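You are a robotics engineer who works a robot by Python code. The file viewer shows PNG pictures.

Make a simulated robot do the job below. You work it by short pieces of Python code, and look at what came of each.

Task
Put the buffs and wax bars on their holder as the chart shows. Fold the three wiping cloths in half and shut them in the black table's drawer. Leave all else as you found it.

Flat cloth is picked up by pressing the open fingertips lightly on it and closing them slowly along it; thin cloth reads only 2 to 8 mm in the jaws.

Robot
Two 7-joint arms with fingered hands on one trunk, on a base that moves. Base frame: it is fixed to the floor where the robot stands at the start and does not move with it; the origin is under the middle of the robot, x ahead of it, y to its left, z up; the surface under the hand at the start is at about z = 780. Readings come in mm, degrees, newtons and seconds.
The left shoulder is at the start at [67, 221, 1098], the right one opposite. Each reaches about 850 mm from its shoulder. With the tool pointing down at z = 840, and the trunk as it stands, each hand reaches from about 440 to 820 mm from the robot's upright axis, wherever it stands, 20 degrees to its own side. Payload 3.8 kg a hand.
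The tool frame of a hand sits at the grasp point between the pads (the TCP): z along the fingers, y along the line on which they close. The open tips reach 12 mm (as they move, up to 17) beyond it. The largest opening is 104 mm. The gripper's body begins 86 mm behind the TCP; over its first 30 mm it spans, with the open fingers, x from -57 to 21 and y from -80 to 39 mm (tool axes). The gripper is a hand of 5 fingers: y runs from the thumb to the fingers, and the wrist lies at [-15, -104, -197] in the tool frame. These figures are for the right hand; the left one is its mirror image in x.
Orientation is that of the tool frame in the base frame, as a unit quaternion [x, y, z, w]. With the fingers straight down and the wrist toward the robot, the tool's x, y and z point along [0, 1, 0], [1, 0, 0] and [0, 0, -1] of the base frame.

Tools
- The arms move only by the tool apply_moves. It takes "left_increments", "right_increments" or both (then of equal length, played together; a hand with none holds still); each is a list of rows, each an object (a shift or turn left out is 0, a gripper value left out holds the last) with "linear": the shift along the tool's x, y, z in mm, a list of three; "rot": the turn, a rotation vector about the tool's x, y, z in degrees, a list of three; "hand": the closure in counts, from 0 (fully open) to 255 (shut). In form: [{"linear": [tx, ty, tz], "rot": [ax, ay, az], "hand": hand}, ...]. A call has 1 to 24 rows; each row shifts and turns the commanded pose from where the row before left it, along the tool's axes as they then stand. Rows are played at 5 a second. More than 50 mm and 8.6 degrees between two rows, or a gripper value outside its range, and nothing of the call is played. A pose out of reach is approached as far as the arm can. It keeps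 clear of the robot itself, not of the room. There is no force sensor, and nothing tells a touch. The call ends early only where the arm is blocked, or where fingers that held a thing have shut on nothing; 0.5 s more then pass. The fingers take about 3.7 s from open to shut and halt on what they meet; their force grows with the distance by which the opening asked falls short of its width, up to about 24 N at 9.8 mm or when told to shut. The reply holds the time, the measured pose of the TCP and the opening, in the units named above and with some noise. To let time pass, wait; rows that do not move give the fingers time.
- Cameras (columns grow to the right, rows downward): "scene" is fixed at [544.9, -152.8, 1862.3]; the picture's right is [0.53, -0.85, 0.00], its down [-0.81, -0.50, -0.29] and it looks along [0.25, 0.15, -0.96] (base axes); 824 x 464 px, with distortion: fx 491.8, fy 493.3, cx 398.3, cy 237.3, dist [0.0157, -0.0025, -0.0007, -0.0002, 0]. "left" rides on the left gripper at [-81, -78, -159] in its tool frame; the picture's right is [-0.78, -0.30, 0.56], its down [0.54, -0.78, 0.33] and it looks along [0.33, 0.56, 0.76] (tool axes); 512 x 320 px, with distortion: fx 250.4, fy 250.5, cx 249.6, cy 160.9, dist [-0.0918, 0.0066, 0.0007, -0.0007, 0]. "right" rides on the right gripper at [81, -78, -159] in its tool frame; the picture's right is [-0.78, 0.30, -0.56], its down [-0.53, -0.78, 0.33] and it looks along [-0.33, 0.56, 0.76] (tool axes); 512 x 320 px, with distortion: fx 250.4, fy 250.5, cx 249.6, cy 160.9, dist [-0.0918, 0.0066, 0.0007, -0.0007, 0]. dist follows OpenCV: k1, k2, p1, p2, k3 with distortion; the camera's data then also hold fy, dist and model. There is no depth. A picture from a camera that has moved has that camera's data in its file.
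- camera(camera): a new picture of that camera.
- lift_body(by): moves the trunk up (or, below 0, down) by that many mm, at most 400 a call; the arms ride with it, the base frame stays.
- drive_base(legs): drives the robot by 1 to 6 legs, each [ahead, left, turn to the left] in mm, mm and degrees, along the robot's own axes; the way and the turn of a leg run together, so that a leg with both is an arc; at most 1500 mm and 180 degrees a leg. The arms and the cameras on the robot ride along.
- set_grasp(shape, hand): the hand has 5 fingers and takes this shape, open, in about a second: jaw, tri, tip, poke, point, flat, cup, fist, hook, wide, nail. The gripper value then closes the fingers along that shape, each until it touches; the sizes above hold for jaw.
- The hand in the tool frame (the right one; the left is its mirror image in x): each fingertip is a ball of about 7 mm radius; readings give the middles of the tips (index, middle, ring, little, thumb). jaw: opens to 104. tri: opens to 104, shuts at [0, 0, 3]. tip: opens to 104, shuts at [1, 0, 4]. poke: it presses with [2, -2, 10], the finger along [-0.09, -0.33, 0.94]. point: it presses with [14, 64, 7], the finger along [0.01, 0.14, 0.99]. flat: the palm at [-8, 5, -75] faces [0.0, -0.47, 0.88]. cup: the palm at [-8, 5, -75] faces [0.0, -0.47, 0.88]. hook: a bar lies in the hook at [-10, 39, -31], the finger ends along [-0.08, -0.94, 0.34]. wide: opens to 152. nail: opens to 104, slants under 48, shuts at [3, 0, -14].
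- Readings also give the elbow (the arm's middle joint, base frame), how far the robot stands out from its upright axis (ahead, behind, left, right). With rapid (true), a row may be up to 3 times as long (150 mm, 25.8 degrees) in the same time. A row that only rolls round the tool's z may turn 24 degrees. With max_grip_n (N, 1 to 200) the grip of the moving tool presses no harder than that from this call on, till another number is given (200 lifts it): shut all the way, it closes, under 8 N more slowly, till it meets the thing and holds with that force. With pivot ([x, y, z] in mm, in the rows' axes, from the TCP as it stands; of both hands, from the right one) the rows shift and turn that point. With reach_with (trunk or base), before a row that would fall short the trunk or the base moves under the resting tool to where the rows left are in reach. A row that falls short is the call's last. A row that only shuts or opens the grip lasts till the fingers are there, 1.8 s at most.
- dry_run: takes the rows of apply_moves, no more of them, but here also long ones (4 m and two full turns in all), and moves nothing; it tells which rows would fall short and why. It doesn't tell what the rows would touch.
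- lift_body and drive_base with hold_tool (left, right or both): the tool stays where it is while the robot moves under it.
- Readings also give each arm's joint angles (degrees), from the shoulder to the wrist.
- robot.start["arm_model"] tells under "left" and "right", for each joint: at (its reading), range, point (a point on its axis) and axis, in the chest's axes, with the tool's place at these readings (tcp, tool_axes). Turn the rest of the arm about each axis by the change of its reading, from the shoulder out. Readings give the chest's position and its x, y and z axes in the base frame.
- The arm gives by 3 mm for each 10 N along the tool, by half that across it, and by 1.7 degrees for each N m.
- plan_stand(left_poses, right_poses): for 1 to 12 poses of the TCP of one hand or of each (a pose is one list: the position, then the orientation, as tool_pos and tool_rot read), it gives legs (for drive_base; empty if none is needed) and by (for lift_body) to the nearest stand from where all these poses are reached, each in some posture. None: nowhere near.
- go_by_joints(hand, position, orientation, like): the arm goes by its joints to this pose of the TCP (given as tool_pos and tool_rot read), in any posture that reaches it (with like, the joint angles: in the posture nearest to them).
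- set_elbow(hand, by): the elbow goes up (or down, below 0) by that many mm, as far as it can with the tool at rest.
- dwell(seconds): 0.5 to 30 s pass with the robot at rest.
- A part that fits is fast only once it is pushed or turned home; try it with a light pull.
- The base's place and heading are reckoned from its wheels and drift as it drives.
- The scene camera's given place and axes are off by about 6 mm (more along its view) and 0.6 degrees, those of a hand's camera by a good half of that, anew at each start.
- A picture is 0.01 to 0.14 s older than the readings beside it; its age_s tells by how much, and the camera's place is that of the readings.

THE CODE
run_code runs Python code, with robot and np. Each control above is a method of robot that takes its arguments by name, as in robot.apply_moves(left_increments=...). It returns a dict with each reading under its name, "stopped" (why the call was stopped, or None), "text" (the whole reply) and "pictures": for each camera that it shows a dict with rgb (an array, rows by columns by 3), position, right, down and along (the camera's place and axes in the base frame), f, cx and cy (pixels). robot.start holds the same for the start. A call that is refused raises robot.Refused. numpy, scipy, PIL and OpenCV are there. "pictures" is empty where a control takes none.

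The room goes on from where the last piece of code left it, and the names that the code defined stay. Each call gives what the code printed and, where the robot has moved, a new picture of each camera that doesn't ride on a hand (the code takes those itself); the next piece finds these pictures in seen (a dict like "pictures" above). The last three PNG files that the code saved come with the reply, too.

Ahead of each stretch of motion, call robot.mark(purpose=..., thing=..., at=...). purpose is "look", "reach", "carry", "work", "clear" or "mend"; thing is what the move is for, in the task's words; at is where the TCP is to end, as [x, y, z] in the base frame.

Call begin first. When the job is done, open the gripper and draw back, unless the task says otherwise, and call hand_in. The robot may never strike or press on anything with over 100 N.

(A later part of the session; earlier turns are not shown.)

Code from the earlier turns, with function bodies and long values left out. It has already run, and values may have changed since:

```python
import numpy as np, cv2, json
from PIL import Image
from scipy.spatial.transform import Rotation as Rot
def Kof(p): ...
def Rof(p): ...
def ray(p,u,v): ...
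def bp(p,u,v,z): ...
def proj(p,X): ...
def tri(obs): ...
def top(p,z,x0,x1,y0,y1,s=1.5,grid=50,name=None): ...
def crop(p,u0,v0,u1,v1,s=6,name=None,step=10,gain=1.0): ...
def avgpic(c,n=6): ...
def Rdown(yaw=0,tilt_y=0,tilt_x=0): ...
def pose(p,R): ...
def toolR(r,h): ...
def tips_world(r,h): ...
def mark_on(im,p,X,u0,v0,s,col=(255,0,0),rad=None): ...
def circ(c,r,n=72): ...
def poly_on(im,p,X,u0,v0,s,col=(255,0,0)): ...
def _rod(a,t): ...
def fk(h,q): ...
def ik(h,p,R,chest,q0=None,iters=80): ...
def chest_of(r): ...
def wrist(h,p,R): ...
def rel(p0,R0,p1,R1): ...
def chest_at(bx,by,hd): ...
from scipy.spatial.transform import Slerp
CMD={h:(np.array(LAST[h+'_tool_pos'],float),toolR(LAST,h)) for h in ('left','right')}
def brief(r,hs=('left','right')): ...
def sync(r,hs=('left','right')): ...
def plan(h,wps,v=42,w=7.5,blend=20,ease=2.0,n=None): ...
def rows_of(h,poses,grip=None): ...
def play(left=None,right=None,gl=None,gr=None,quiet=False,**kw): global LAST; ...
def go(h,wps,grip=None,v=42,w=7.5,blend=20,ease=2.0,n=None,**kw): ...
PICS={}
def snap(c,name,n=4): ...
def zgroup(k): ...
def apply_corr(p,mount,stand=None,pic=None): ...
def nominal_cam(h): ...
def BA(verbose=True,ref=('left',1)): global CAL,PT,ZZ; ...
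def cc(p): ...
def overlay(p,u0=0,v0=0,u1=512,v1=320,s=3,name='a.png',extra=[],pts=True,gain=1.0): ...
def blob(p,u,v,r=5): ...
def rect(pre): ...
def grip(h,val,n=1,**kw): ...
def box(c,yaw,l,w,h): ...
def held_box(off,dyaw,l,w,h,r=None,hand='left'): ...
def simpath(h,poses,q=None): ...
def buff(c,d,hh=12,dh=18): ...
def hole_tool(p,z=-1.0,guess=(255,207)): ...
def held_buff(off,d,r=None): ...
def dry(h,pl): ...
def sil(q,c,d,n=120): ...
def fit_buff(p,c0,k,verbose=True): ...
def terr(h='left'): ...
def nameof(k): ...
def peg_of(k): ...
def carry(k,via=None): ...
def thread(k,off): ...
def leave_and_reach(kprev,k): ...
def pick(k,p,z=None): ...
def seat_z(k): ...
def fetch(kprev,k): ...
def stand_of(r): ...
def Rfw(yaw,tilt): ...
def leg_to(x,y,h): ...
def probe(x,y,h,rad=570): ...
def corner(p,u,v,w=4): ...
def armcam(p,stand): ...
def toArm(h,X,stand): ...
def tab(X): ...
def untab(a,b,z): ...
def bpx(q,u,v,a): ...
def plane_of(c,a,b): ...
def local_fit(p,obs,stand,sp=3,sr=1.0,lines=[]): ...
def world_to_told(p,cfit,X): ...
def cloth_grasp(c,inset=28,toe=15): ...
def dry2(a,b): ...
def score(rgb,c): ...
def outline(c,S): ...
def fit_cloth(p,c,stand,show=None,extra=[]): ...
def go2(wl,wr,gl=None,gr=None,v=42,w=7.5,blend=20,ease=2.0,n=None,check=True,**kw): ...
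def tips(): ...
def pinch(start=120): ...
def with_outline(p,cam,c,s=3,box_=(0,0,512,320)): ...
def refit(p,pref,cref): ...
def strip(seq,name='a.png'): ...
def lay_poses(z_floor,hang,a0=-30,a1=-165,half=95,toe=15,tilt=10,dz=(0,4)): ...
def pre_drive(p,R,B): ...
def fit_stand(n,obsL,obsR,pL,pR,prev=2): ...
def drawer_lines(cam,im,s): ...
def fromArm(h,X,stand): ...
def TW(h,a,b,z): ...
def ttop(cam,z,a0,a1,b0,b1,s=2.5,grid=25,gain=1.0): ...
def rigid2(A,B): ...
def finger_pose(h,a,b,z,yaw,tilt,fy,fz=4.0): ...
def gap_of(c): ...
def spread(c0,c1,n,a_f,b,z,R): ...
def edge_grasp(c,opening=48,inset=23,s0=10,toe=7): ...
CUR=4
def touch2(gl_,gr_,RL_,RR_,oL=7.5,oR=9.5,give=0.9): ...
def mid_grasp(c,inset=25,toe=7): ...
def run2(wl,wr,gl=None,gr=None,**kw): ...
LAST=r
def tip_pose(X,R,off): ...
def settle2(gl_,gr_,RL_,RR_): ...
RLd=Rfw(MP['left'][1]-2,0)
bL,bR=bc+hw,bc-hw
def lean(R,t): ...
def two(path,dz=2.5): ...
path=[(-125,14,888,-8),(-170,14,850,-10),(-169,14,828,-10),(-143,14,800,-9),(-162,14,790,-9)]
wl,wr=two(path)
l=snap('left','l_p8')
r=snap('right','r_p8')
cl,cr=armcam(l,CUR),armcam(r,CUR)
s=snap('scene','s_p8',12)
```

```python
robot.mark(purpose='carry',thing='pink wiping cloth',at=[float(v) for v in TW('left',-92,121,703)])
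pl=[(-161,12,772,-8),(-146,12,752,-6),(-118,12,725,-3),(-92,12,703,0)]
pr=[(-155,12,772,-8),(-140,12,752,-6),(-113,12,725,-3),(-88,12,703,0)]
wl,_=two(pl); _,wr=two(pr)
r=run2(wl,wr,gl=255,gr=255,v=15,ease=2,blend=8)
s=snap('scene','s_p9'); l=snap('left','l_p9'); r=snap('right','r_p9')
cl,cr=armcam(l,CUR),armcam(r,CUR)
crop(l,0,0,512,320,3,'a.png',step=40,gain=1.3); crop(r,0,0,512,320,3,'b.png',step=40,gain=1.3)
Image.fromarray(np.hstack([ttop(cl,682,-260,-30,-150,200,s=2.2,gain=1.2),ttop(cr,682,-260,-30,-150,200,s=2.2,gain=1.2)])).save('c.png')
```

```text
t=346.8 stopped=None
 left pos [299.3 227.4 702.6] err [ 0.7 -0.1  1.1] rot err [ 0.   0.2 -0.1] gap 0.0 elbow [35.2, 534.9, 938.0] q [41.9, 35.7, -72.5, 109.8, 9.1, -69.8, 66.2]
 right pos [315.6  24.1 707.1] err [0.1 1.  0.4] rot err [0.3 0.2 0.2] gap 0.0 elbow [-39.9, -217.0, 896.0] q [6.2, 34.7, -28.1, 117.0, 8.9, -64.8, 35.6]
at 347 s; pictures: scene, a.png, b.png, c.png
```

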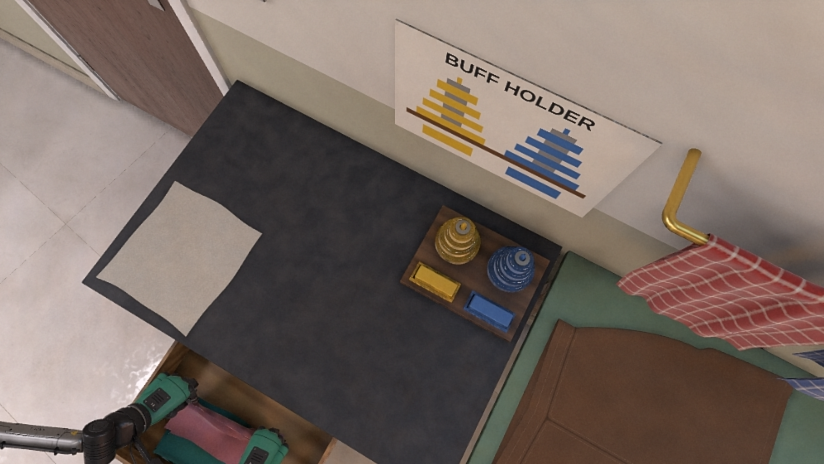

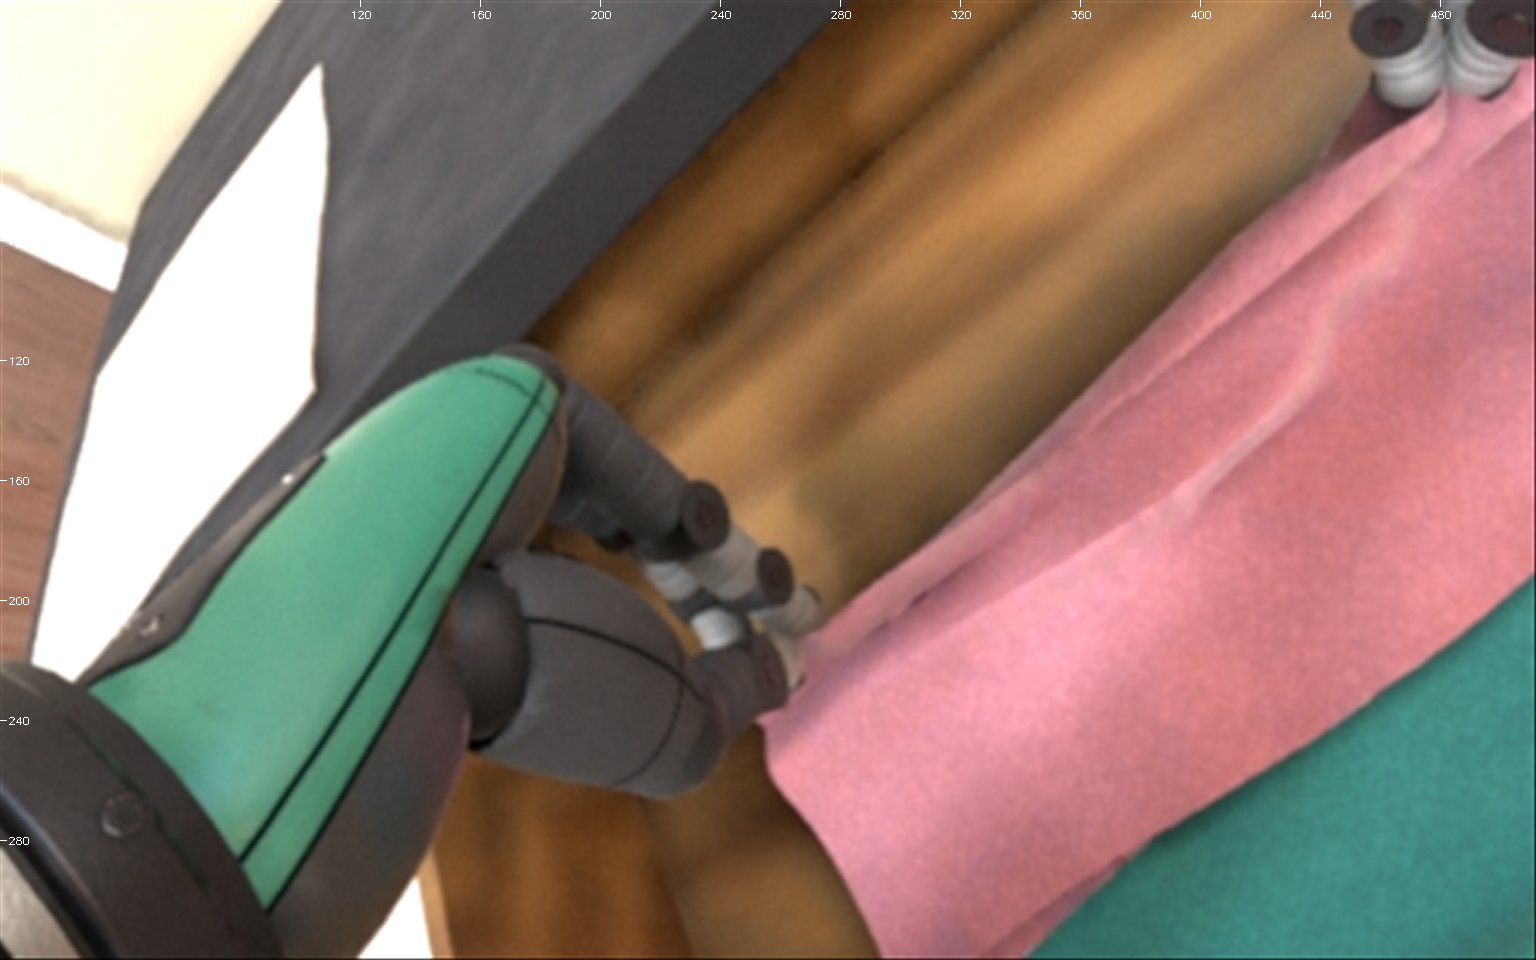

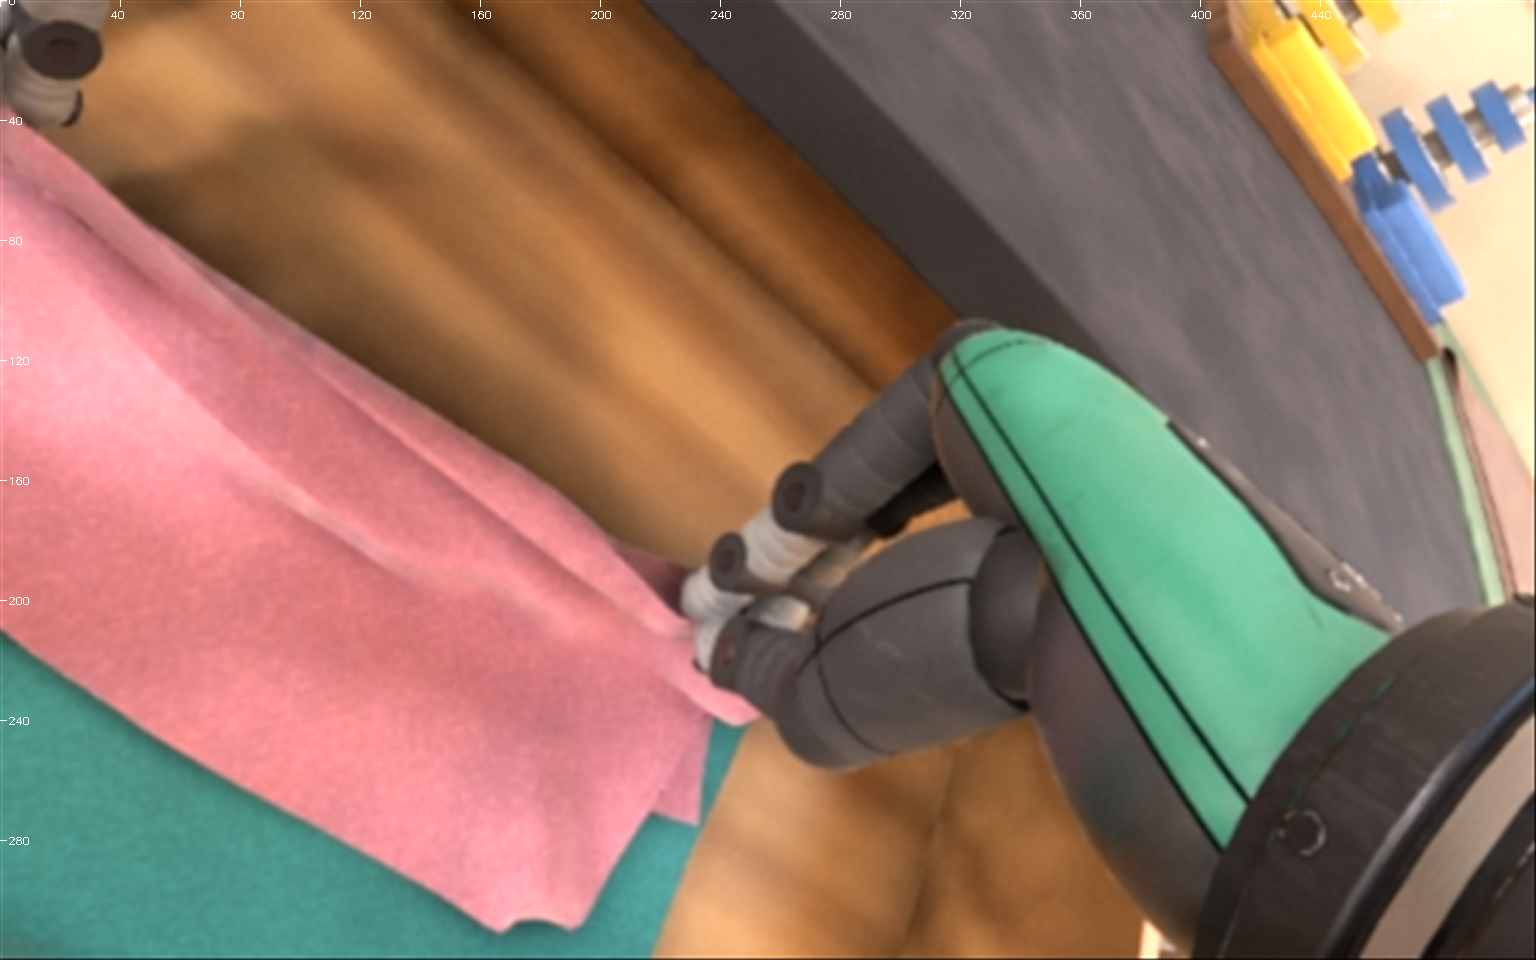

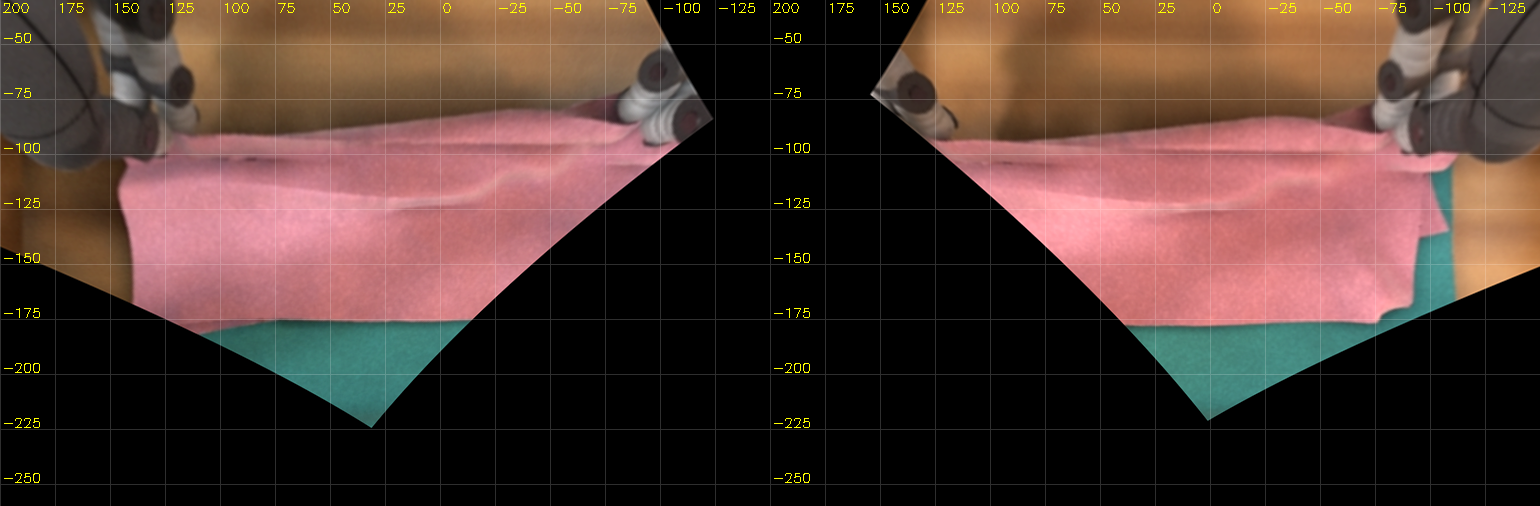

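```python
Image.fromarray(ttop(cc(PICS['s_p9']),685,-260,-10,-150,200,s=3.5,gain=1.7)).save('a.png')
cl,cr=armcam(PICS['l_p9'],CUR),armcam(PICS['r_p9'],CUR)
for (ul,vl),(ur,vr) in [((394,168),(88,162)),((440,122),(138,190)),((466,80),(190,210)),((412,80),(178,157))]:
    X,e=tri([(cl,ul,vl),(cr,ur,vr)]); print(np.round(tab(X)),np.round(e,1))
crop(PICS['r_p9'],130,150,290,320,6,'b.png',step=20,gain=1.0); crop(PICS['l_p9'],230,150,420,320,6,'c.png',step=20,gain=1.0);
```

```text
[-124.   23.  678.] [1.5 1.5]
[-123.  -14.  693.] [1.6 1.6]
[-108.  -54.  677.] [2.2 2.2]
[-92. -22. 702.] [0.6 0.6]
at 347 s; pictures: a.png, b.png, c.png
```

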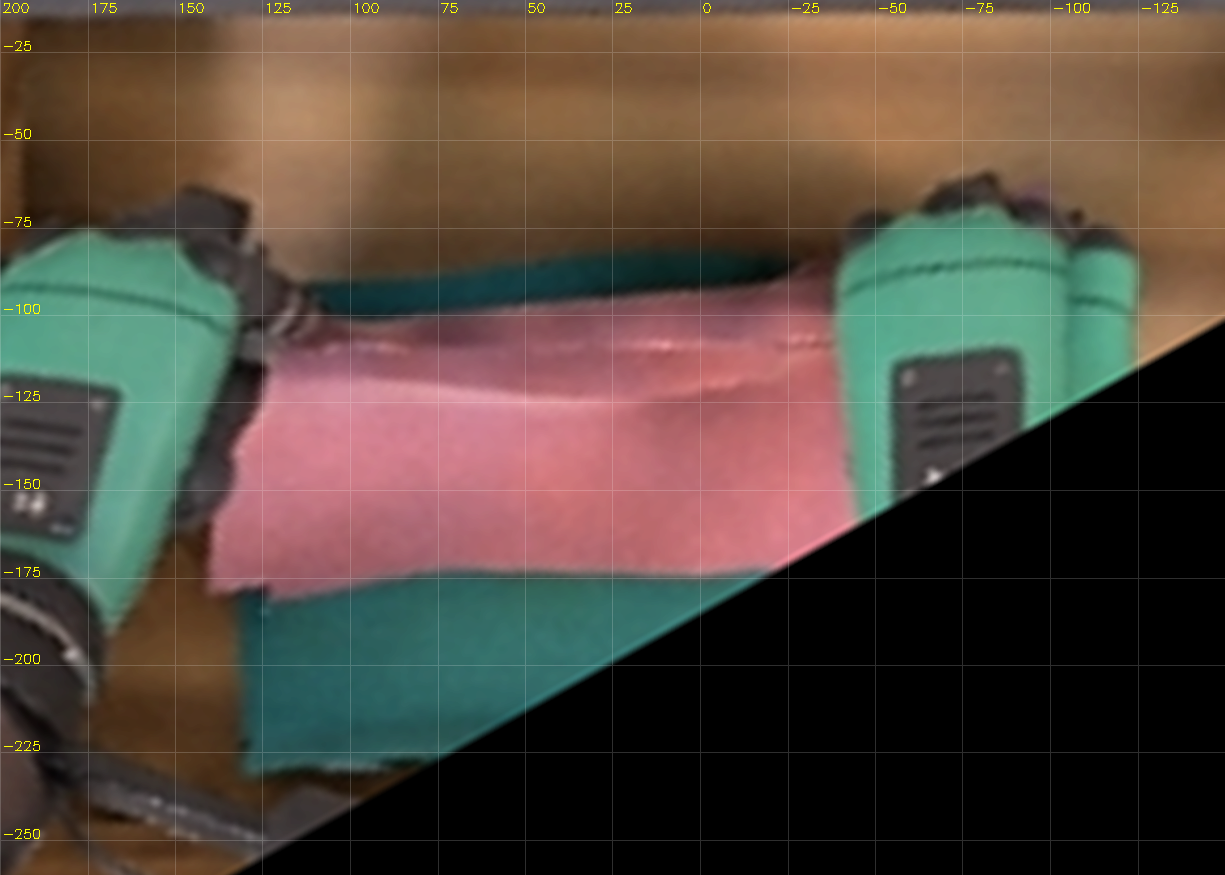

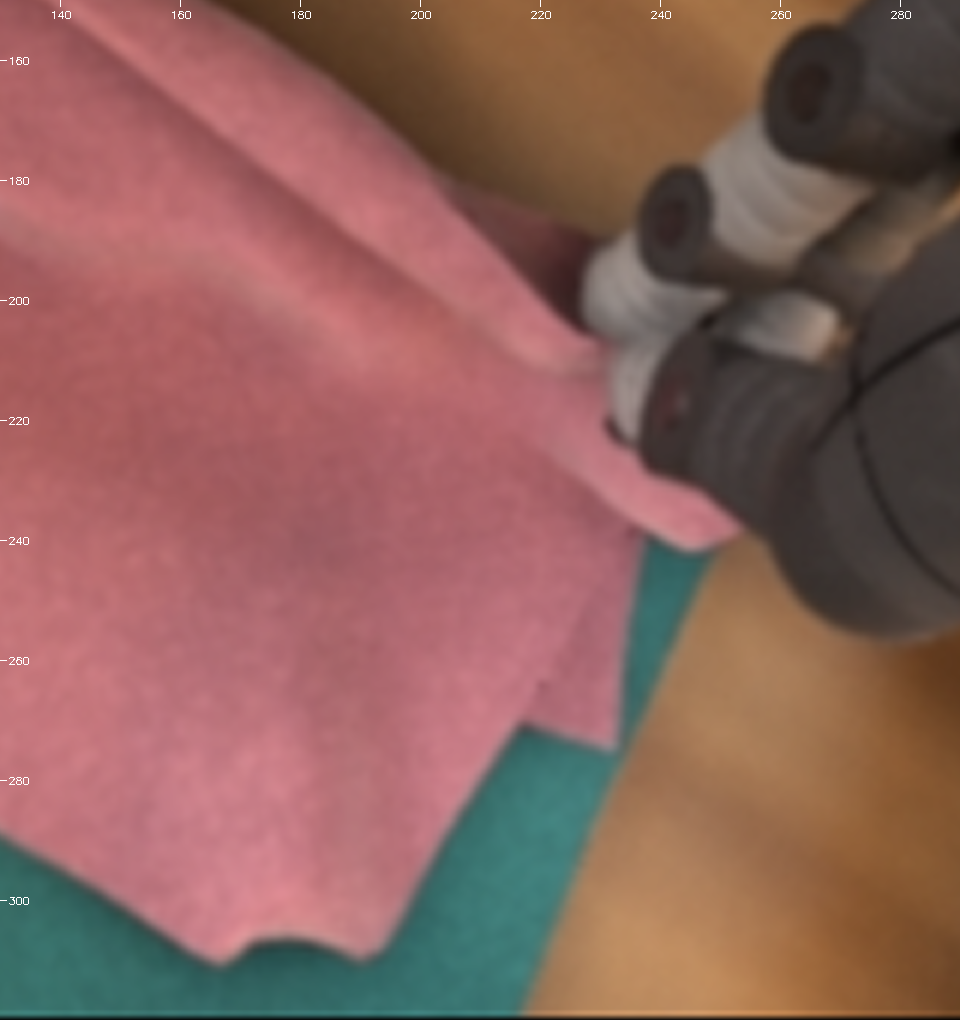

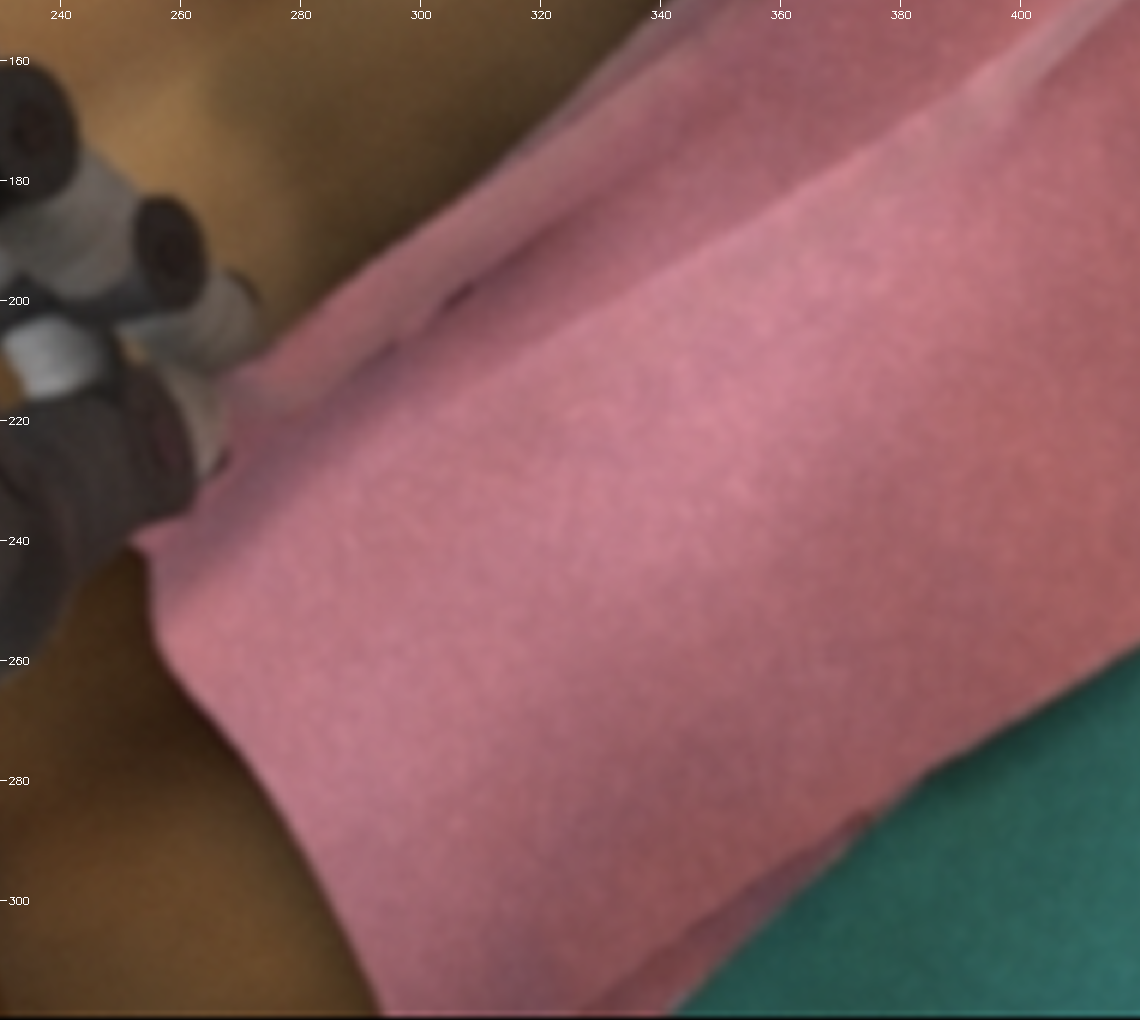

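```python
wl,_=two([(-67,-1,709,0)]); _,wr=two([(-55,-1,707,5)])
r=run2(wl,wr,gl=255,gr=255,v=10,ease=2)
s=snap('scene','s_p10'); l=snap('left','l_p10'); r=snap('right','r_p10')
cl,cr=armcam(l,CUR),armcam(r,CUR)
Image.fromarray(ttop(cc(s),685,-260,-10,-150,200,s=3.5,gain=1.7)).save('a.png')
Image.fromarray(np.hstack([crop(l,200,0,512,320,2,step=40),crop(r,0,0,312,320,2,step=40)])).save('b.png')
Image.fromarray(np.hstack([ttop(cl,682,-230,-10,-150,200,s=2.2,gain=1.2),ttop(cr,682,-230,-10,-150,200,s=2.2,gain=1.2)])).save('c.png')
```

```text
t=348.3 stopped=None
 left pos [324.6 215.3 708.3] err [ 0.3 -0.4  0.9] rot err [-0.2  0.1  0.1] gap 0.0 elbow [50.0, 517.9, 937.1] q [44.1, 31.7, -71.4, 105.0, 11.2, -69.6, 64.0]
 right pos [349.2  13.1 711.1] err [0.  1.2 0.3] rot err [ 0.2 -0.1  0.1] gap 0.0 elbow [-32.9, -217.0, 895.9] q [7.7, 34.6, -27.0, 113.5, 7.3, -59.0, 35.0]
at 349 s; pictures: scene, a.png, b.png, c.png
```

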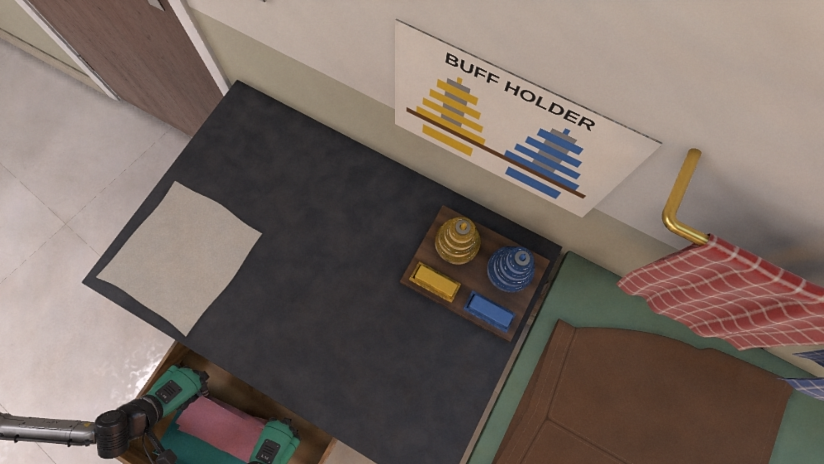

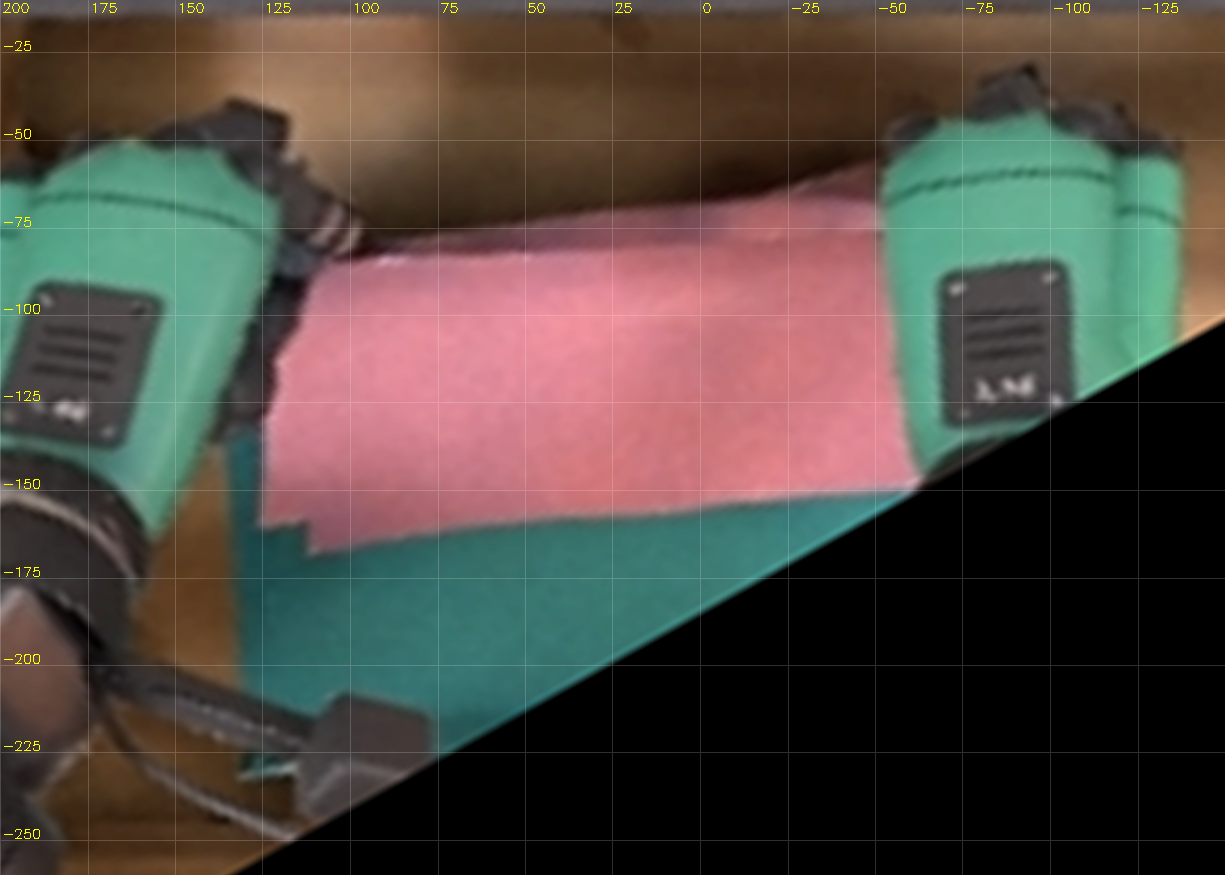

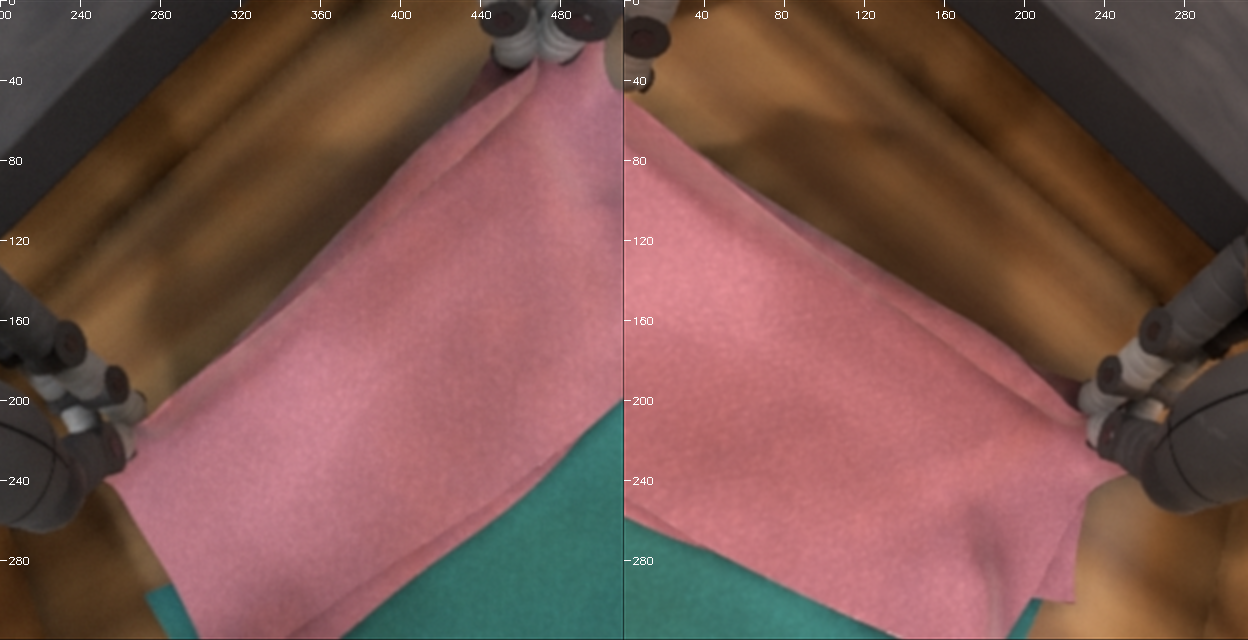

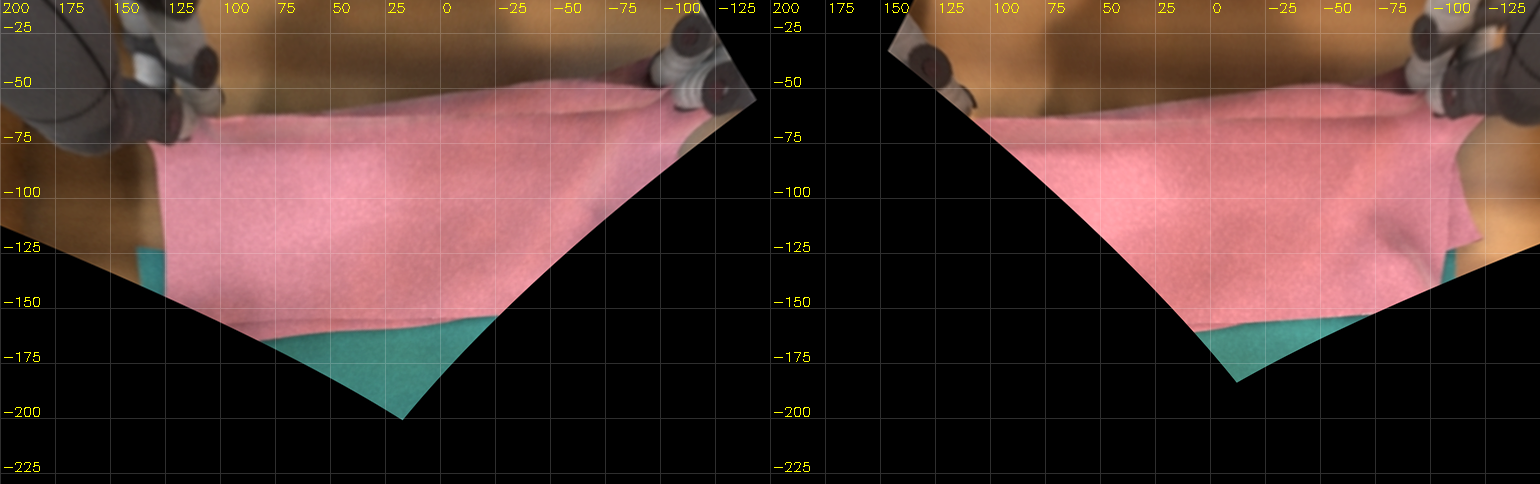

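```python
robot.mark(purpose='mend',thing='pink wiping cloth',at=[float(v) for v in TW('left',-70,108,742)])
wl,_=two([(-72,-1,744,0)]); _,wr=two([(-62,-1,742,3)])
r=run2(wl,wr,gl=255,gr=255,v=12,ease=2)
s=snap('scene','s_p11'); l=snap('left','l_p11'); r=snap('right','r_p11')
cl,cr=armcam(l,CUR),armcam(r,CUR)
Image.fromarray(ttop(cc(s),680,-260,-10,-150,200,s=3.5,gain=1.7)).save('a.png')
Image.fromarray(np.hstack([crop(l,200,0,512,320,2,step=40),crop(r,0,0,312,320,2,step=40)])).save('b.png')
Image.fromarray(np.hstack([ttop(cl,679,-230,-10,-150,200,s=2.2,gain=1.2),ttop(cr,679,-230,-10,-150,200,s=2.2,gain=1.2)])).save('c.png')
```

```text
t=350.2 stopped=None
 left pos [319.  214.9 743.4] err [-0.3 -0.6  1. ] rot err [-0.2  0.   0.1] gap 0.0 elbow [53.0, 525.0, 944.0] q [45.3, 33.0, -69.4, 110.8, 13.6, -74.7, 63.0]
 right pos [342.7  12.6 746.1] err [0.6 1.1 0.4] rot err [ 0.4 -0.4 -0. ] gap 0.0 elbow [-27.0, -223.0, 901.9] q [9.0, 36.1, -25.2, 119.0, 11.4, -66.2, 34.2]
at 350 s; pictures: scene, a.png, b.png, c.png
```

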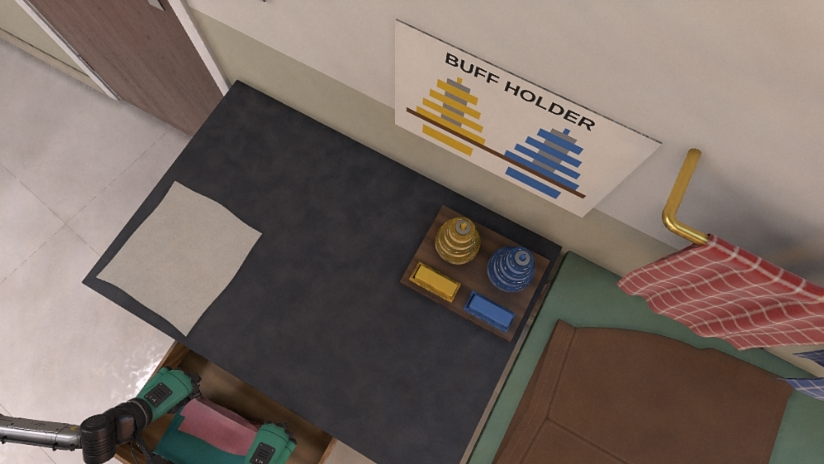

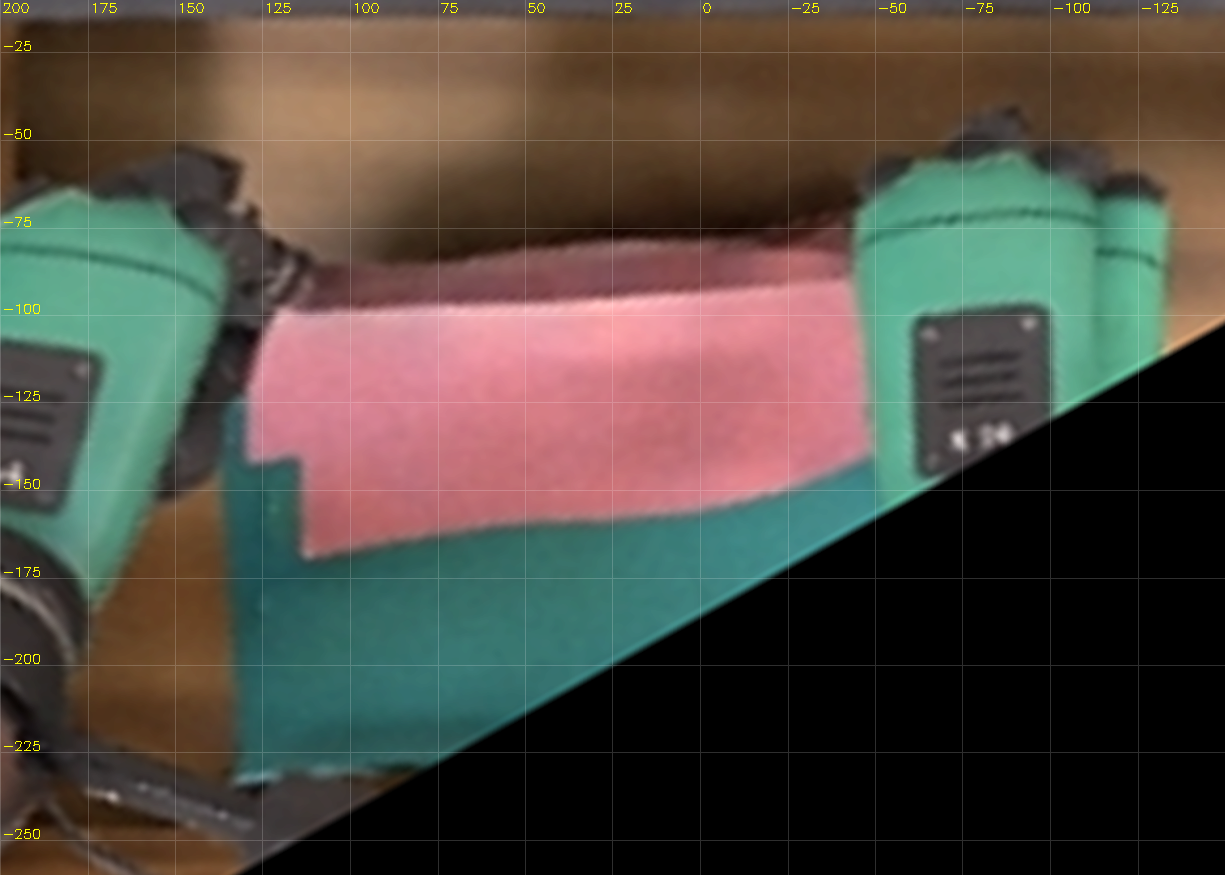

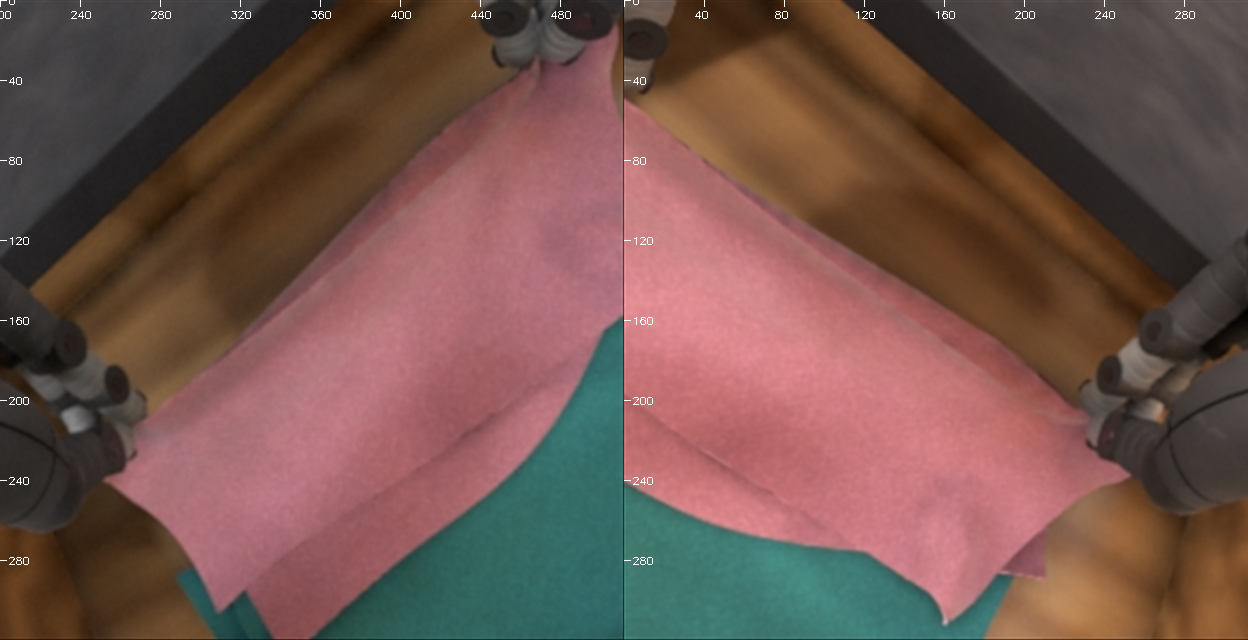

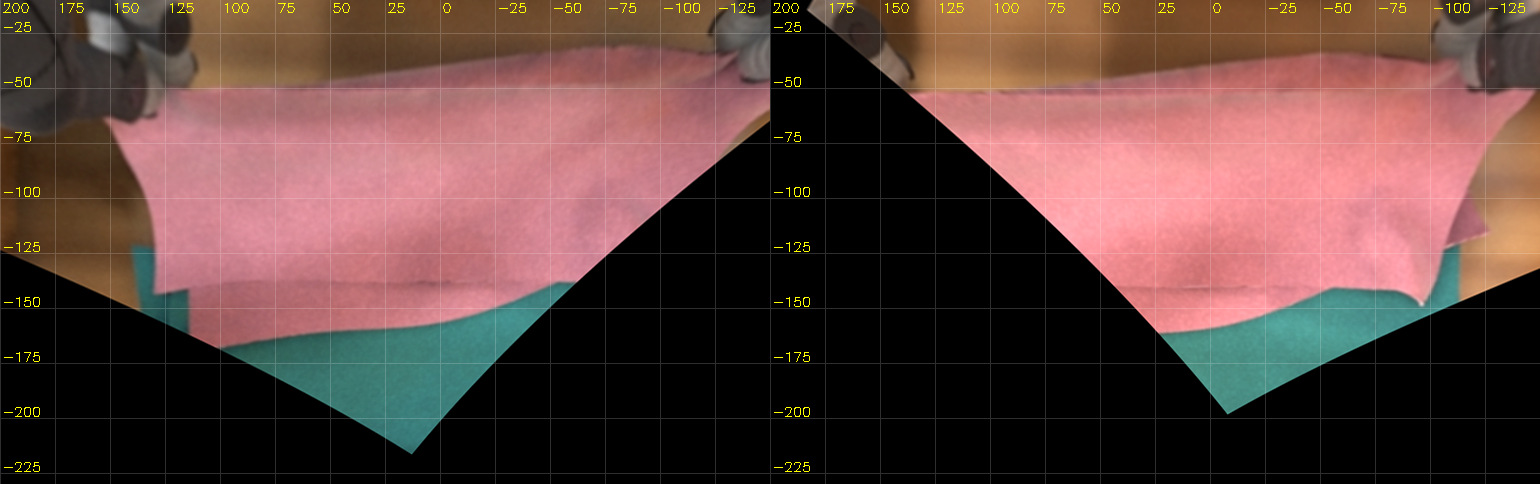

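```python
robot.mark(purpose='carry',thing='pink wiping cloth',at=[float(v) for v in TW('left',-56,108,692)])
pl=[(-76,-2,742,2),(-76,-2,716,4),(-70,-2,700,6),(-56,-2,692,8)]
pr=[(-42,-4,742,15),(-45,-4,716,15),(-44,-4,700,15),(-40,-4,691,15)]
wl,_=two(pl); _,wr=two(pr)
def timed(h,wps,ns):
    out=[]; p0,R0=CMD[h]
    for (p,R),n in zip(wps,ns):
        sl=Slerp([0,1],Rot.concatenate([R0,R]))
        for i in range(1,n+1): out.append((p0+(p-p0)*i/n,sl(i/n)))
        p0,R0=p,R
    return out
A=timed('left',wl,[3,3,2,2]); B=timed('right',wr,[3,3,2,2])
if dry2(A,B): r=play(left=A,right=B,gl=255,gr=255)
s=snap('scene','s_p12'); l=snap('left','l_p12'); r=snap('right','r_p12')
cl,cr=armcam(l,CUR),armcam(r,CUR)
Image.fromarray(ttop(cc(s),680,-260,-10,-150,200,s=3.5,gain=1.7)).save('a.png')
Image.fromarray(np.hstack([crop(l,200,0,512,320,2,step=40),crop(r,0,0,312,320,2,step=40)])).save('b.png')
Image.fromarray(np.hstack([ttop(cl,680,-210,10,-150,200,s=2.2,gain=1.2),ttop(cr,680,-210,10,-150,200,s=2.2,gain=1.2)])).save('c.png')
```

```text
t=352.7 stopped=None
 left pos [336.2 214.9 692.2] err [ 0.9 -0.4  1.8] rot err [-0.3 -0.1 -0.1] gap 0.0 elbow [39.2, 516.1, 928.0] q [41.3, 31.5, -73.5, 103.0, -1.7, -64.2, 69.7]
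 right pos [363.9  11.6 695.5] err [-0.5  1.9  0.7] rot err [ 0.4 -0.1 -0.1] gap 0.0 elbow [-54.0, -209.9, 890.1] q [3.0, 32.7, -26.6, 110.2, -5.9, -45.6, 40.8]
at 353 s; pictures: scene, a.png, b.png, c.png
```

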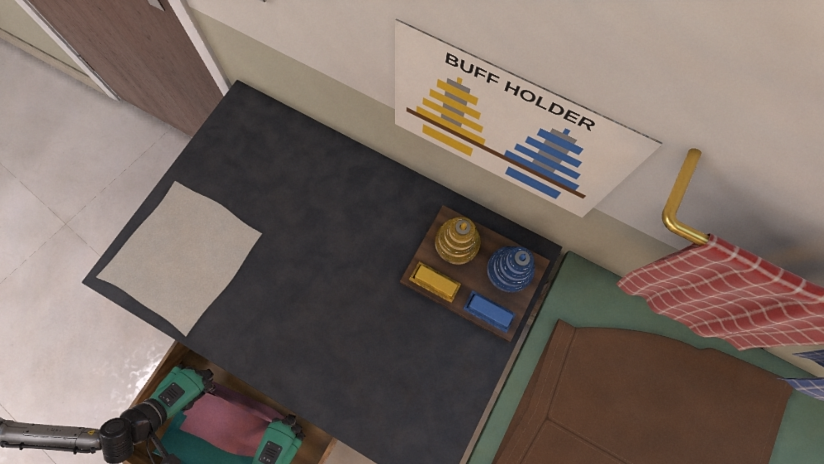

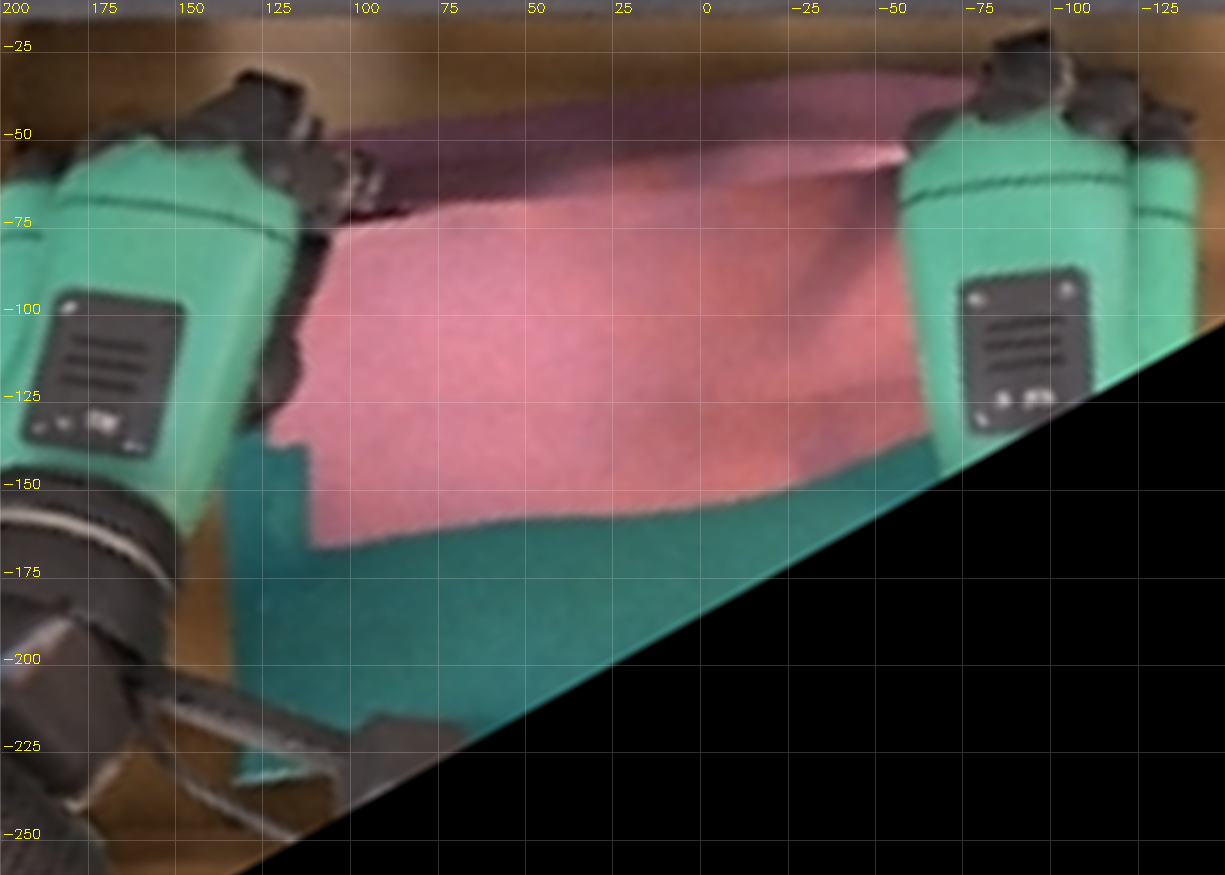

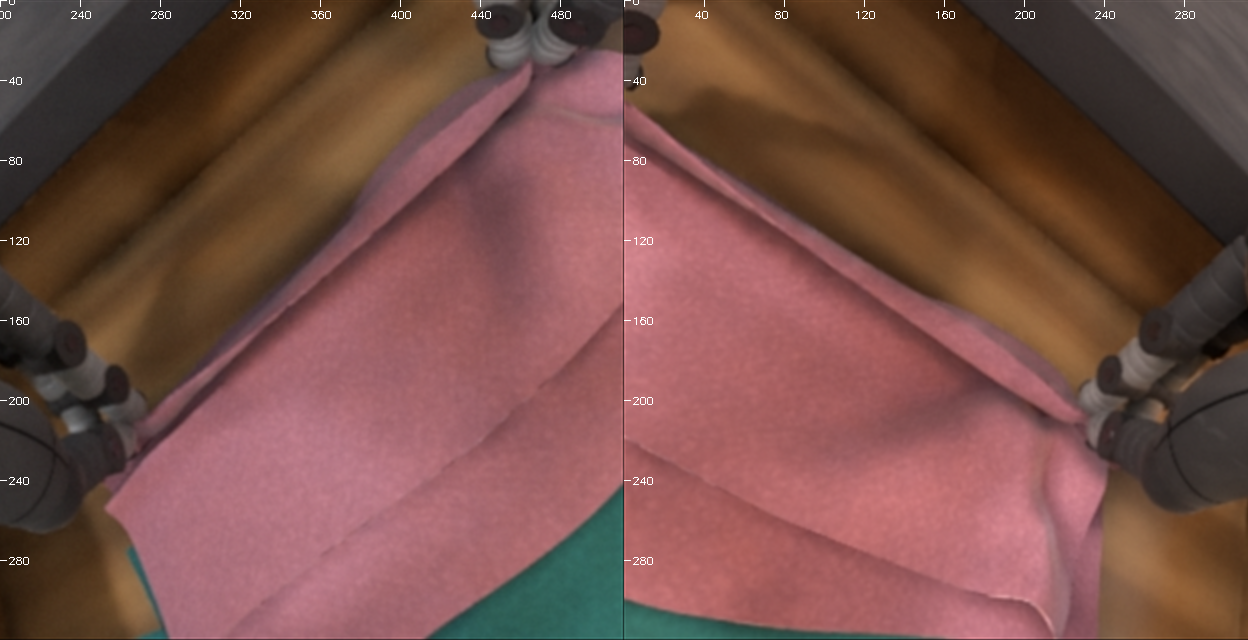

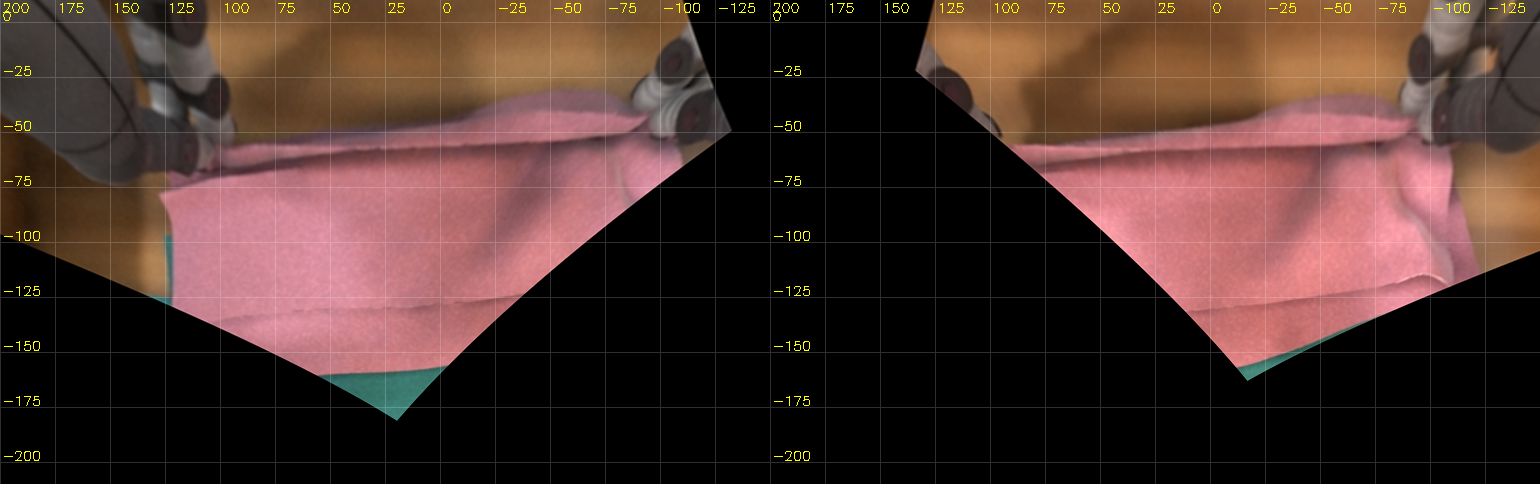

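```python
robot.mark(purpose='work',thing='pink wiping cloth',at=[float(v) for v in TW('left',-75,107,682)])
print([round(gap_of(c),1) for c in (255,240,230,222,210,200,190,180)])
RL1=lean(RLd,0.5); bl_=bL-2
e0=terr('left')[2]
go('left',[(TW('left',-58,bl_,686),RL1)],grip=255,n=3); print('dz',terr('left')[2])
for z in (683.5,):
    r=play(left=[(TW('left',-58,bl_,z),RL1)],gl=255); print(z,'dz',terr('left')[2])
tips()
```

```text
[np.float64(12.5), np.float64(12.5), np.float64(12.5), np.float64(12.5), np.float64(18.1), np.float64(22.7), np.float64(27.4), np.float64(32.0)]
t=353.5 stopped=None
 left pos [334.1 213.8 687. ] err [ 0.8 -1.4  2.6] rot err [-0.3 -0.4  0.1] gap 0.0 elbow [50.0, 509.9, 931.0] q [43.3, 30.1, -72.0, 100.4, 8.8, -65.7, 64.7]
dz 2.5687656487519916
t=354.2 stopped=None
 left pos [334.1 213.3 684.8] err [ 0.8 -1.9  2.9] rot err [-0.3 -0.2  0.1] gap 0.0 elbow [52.1, 510.0, 934.0] q [44.1, 30.0, -73.2, 99.8, 8.9, -65.3, 65.5]
683.5 dz 2.8687641509876585
 L [[-9.3, 0.2, 2.5], [7.9, -1.2, 3.3]] [-0.7, -8.6, 2.4]  R [[8.9, -1.8, 3.2], [-9.2, -2.4, 2.7]] [0.9, -10.5, 2.2]
at 354 s; pictures: scene
```

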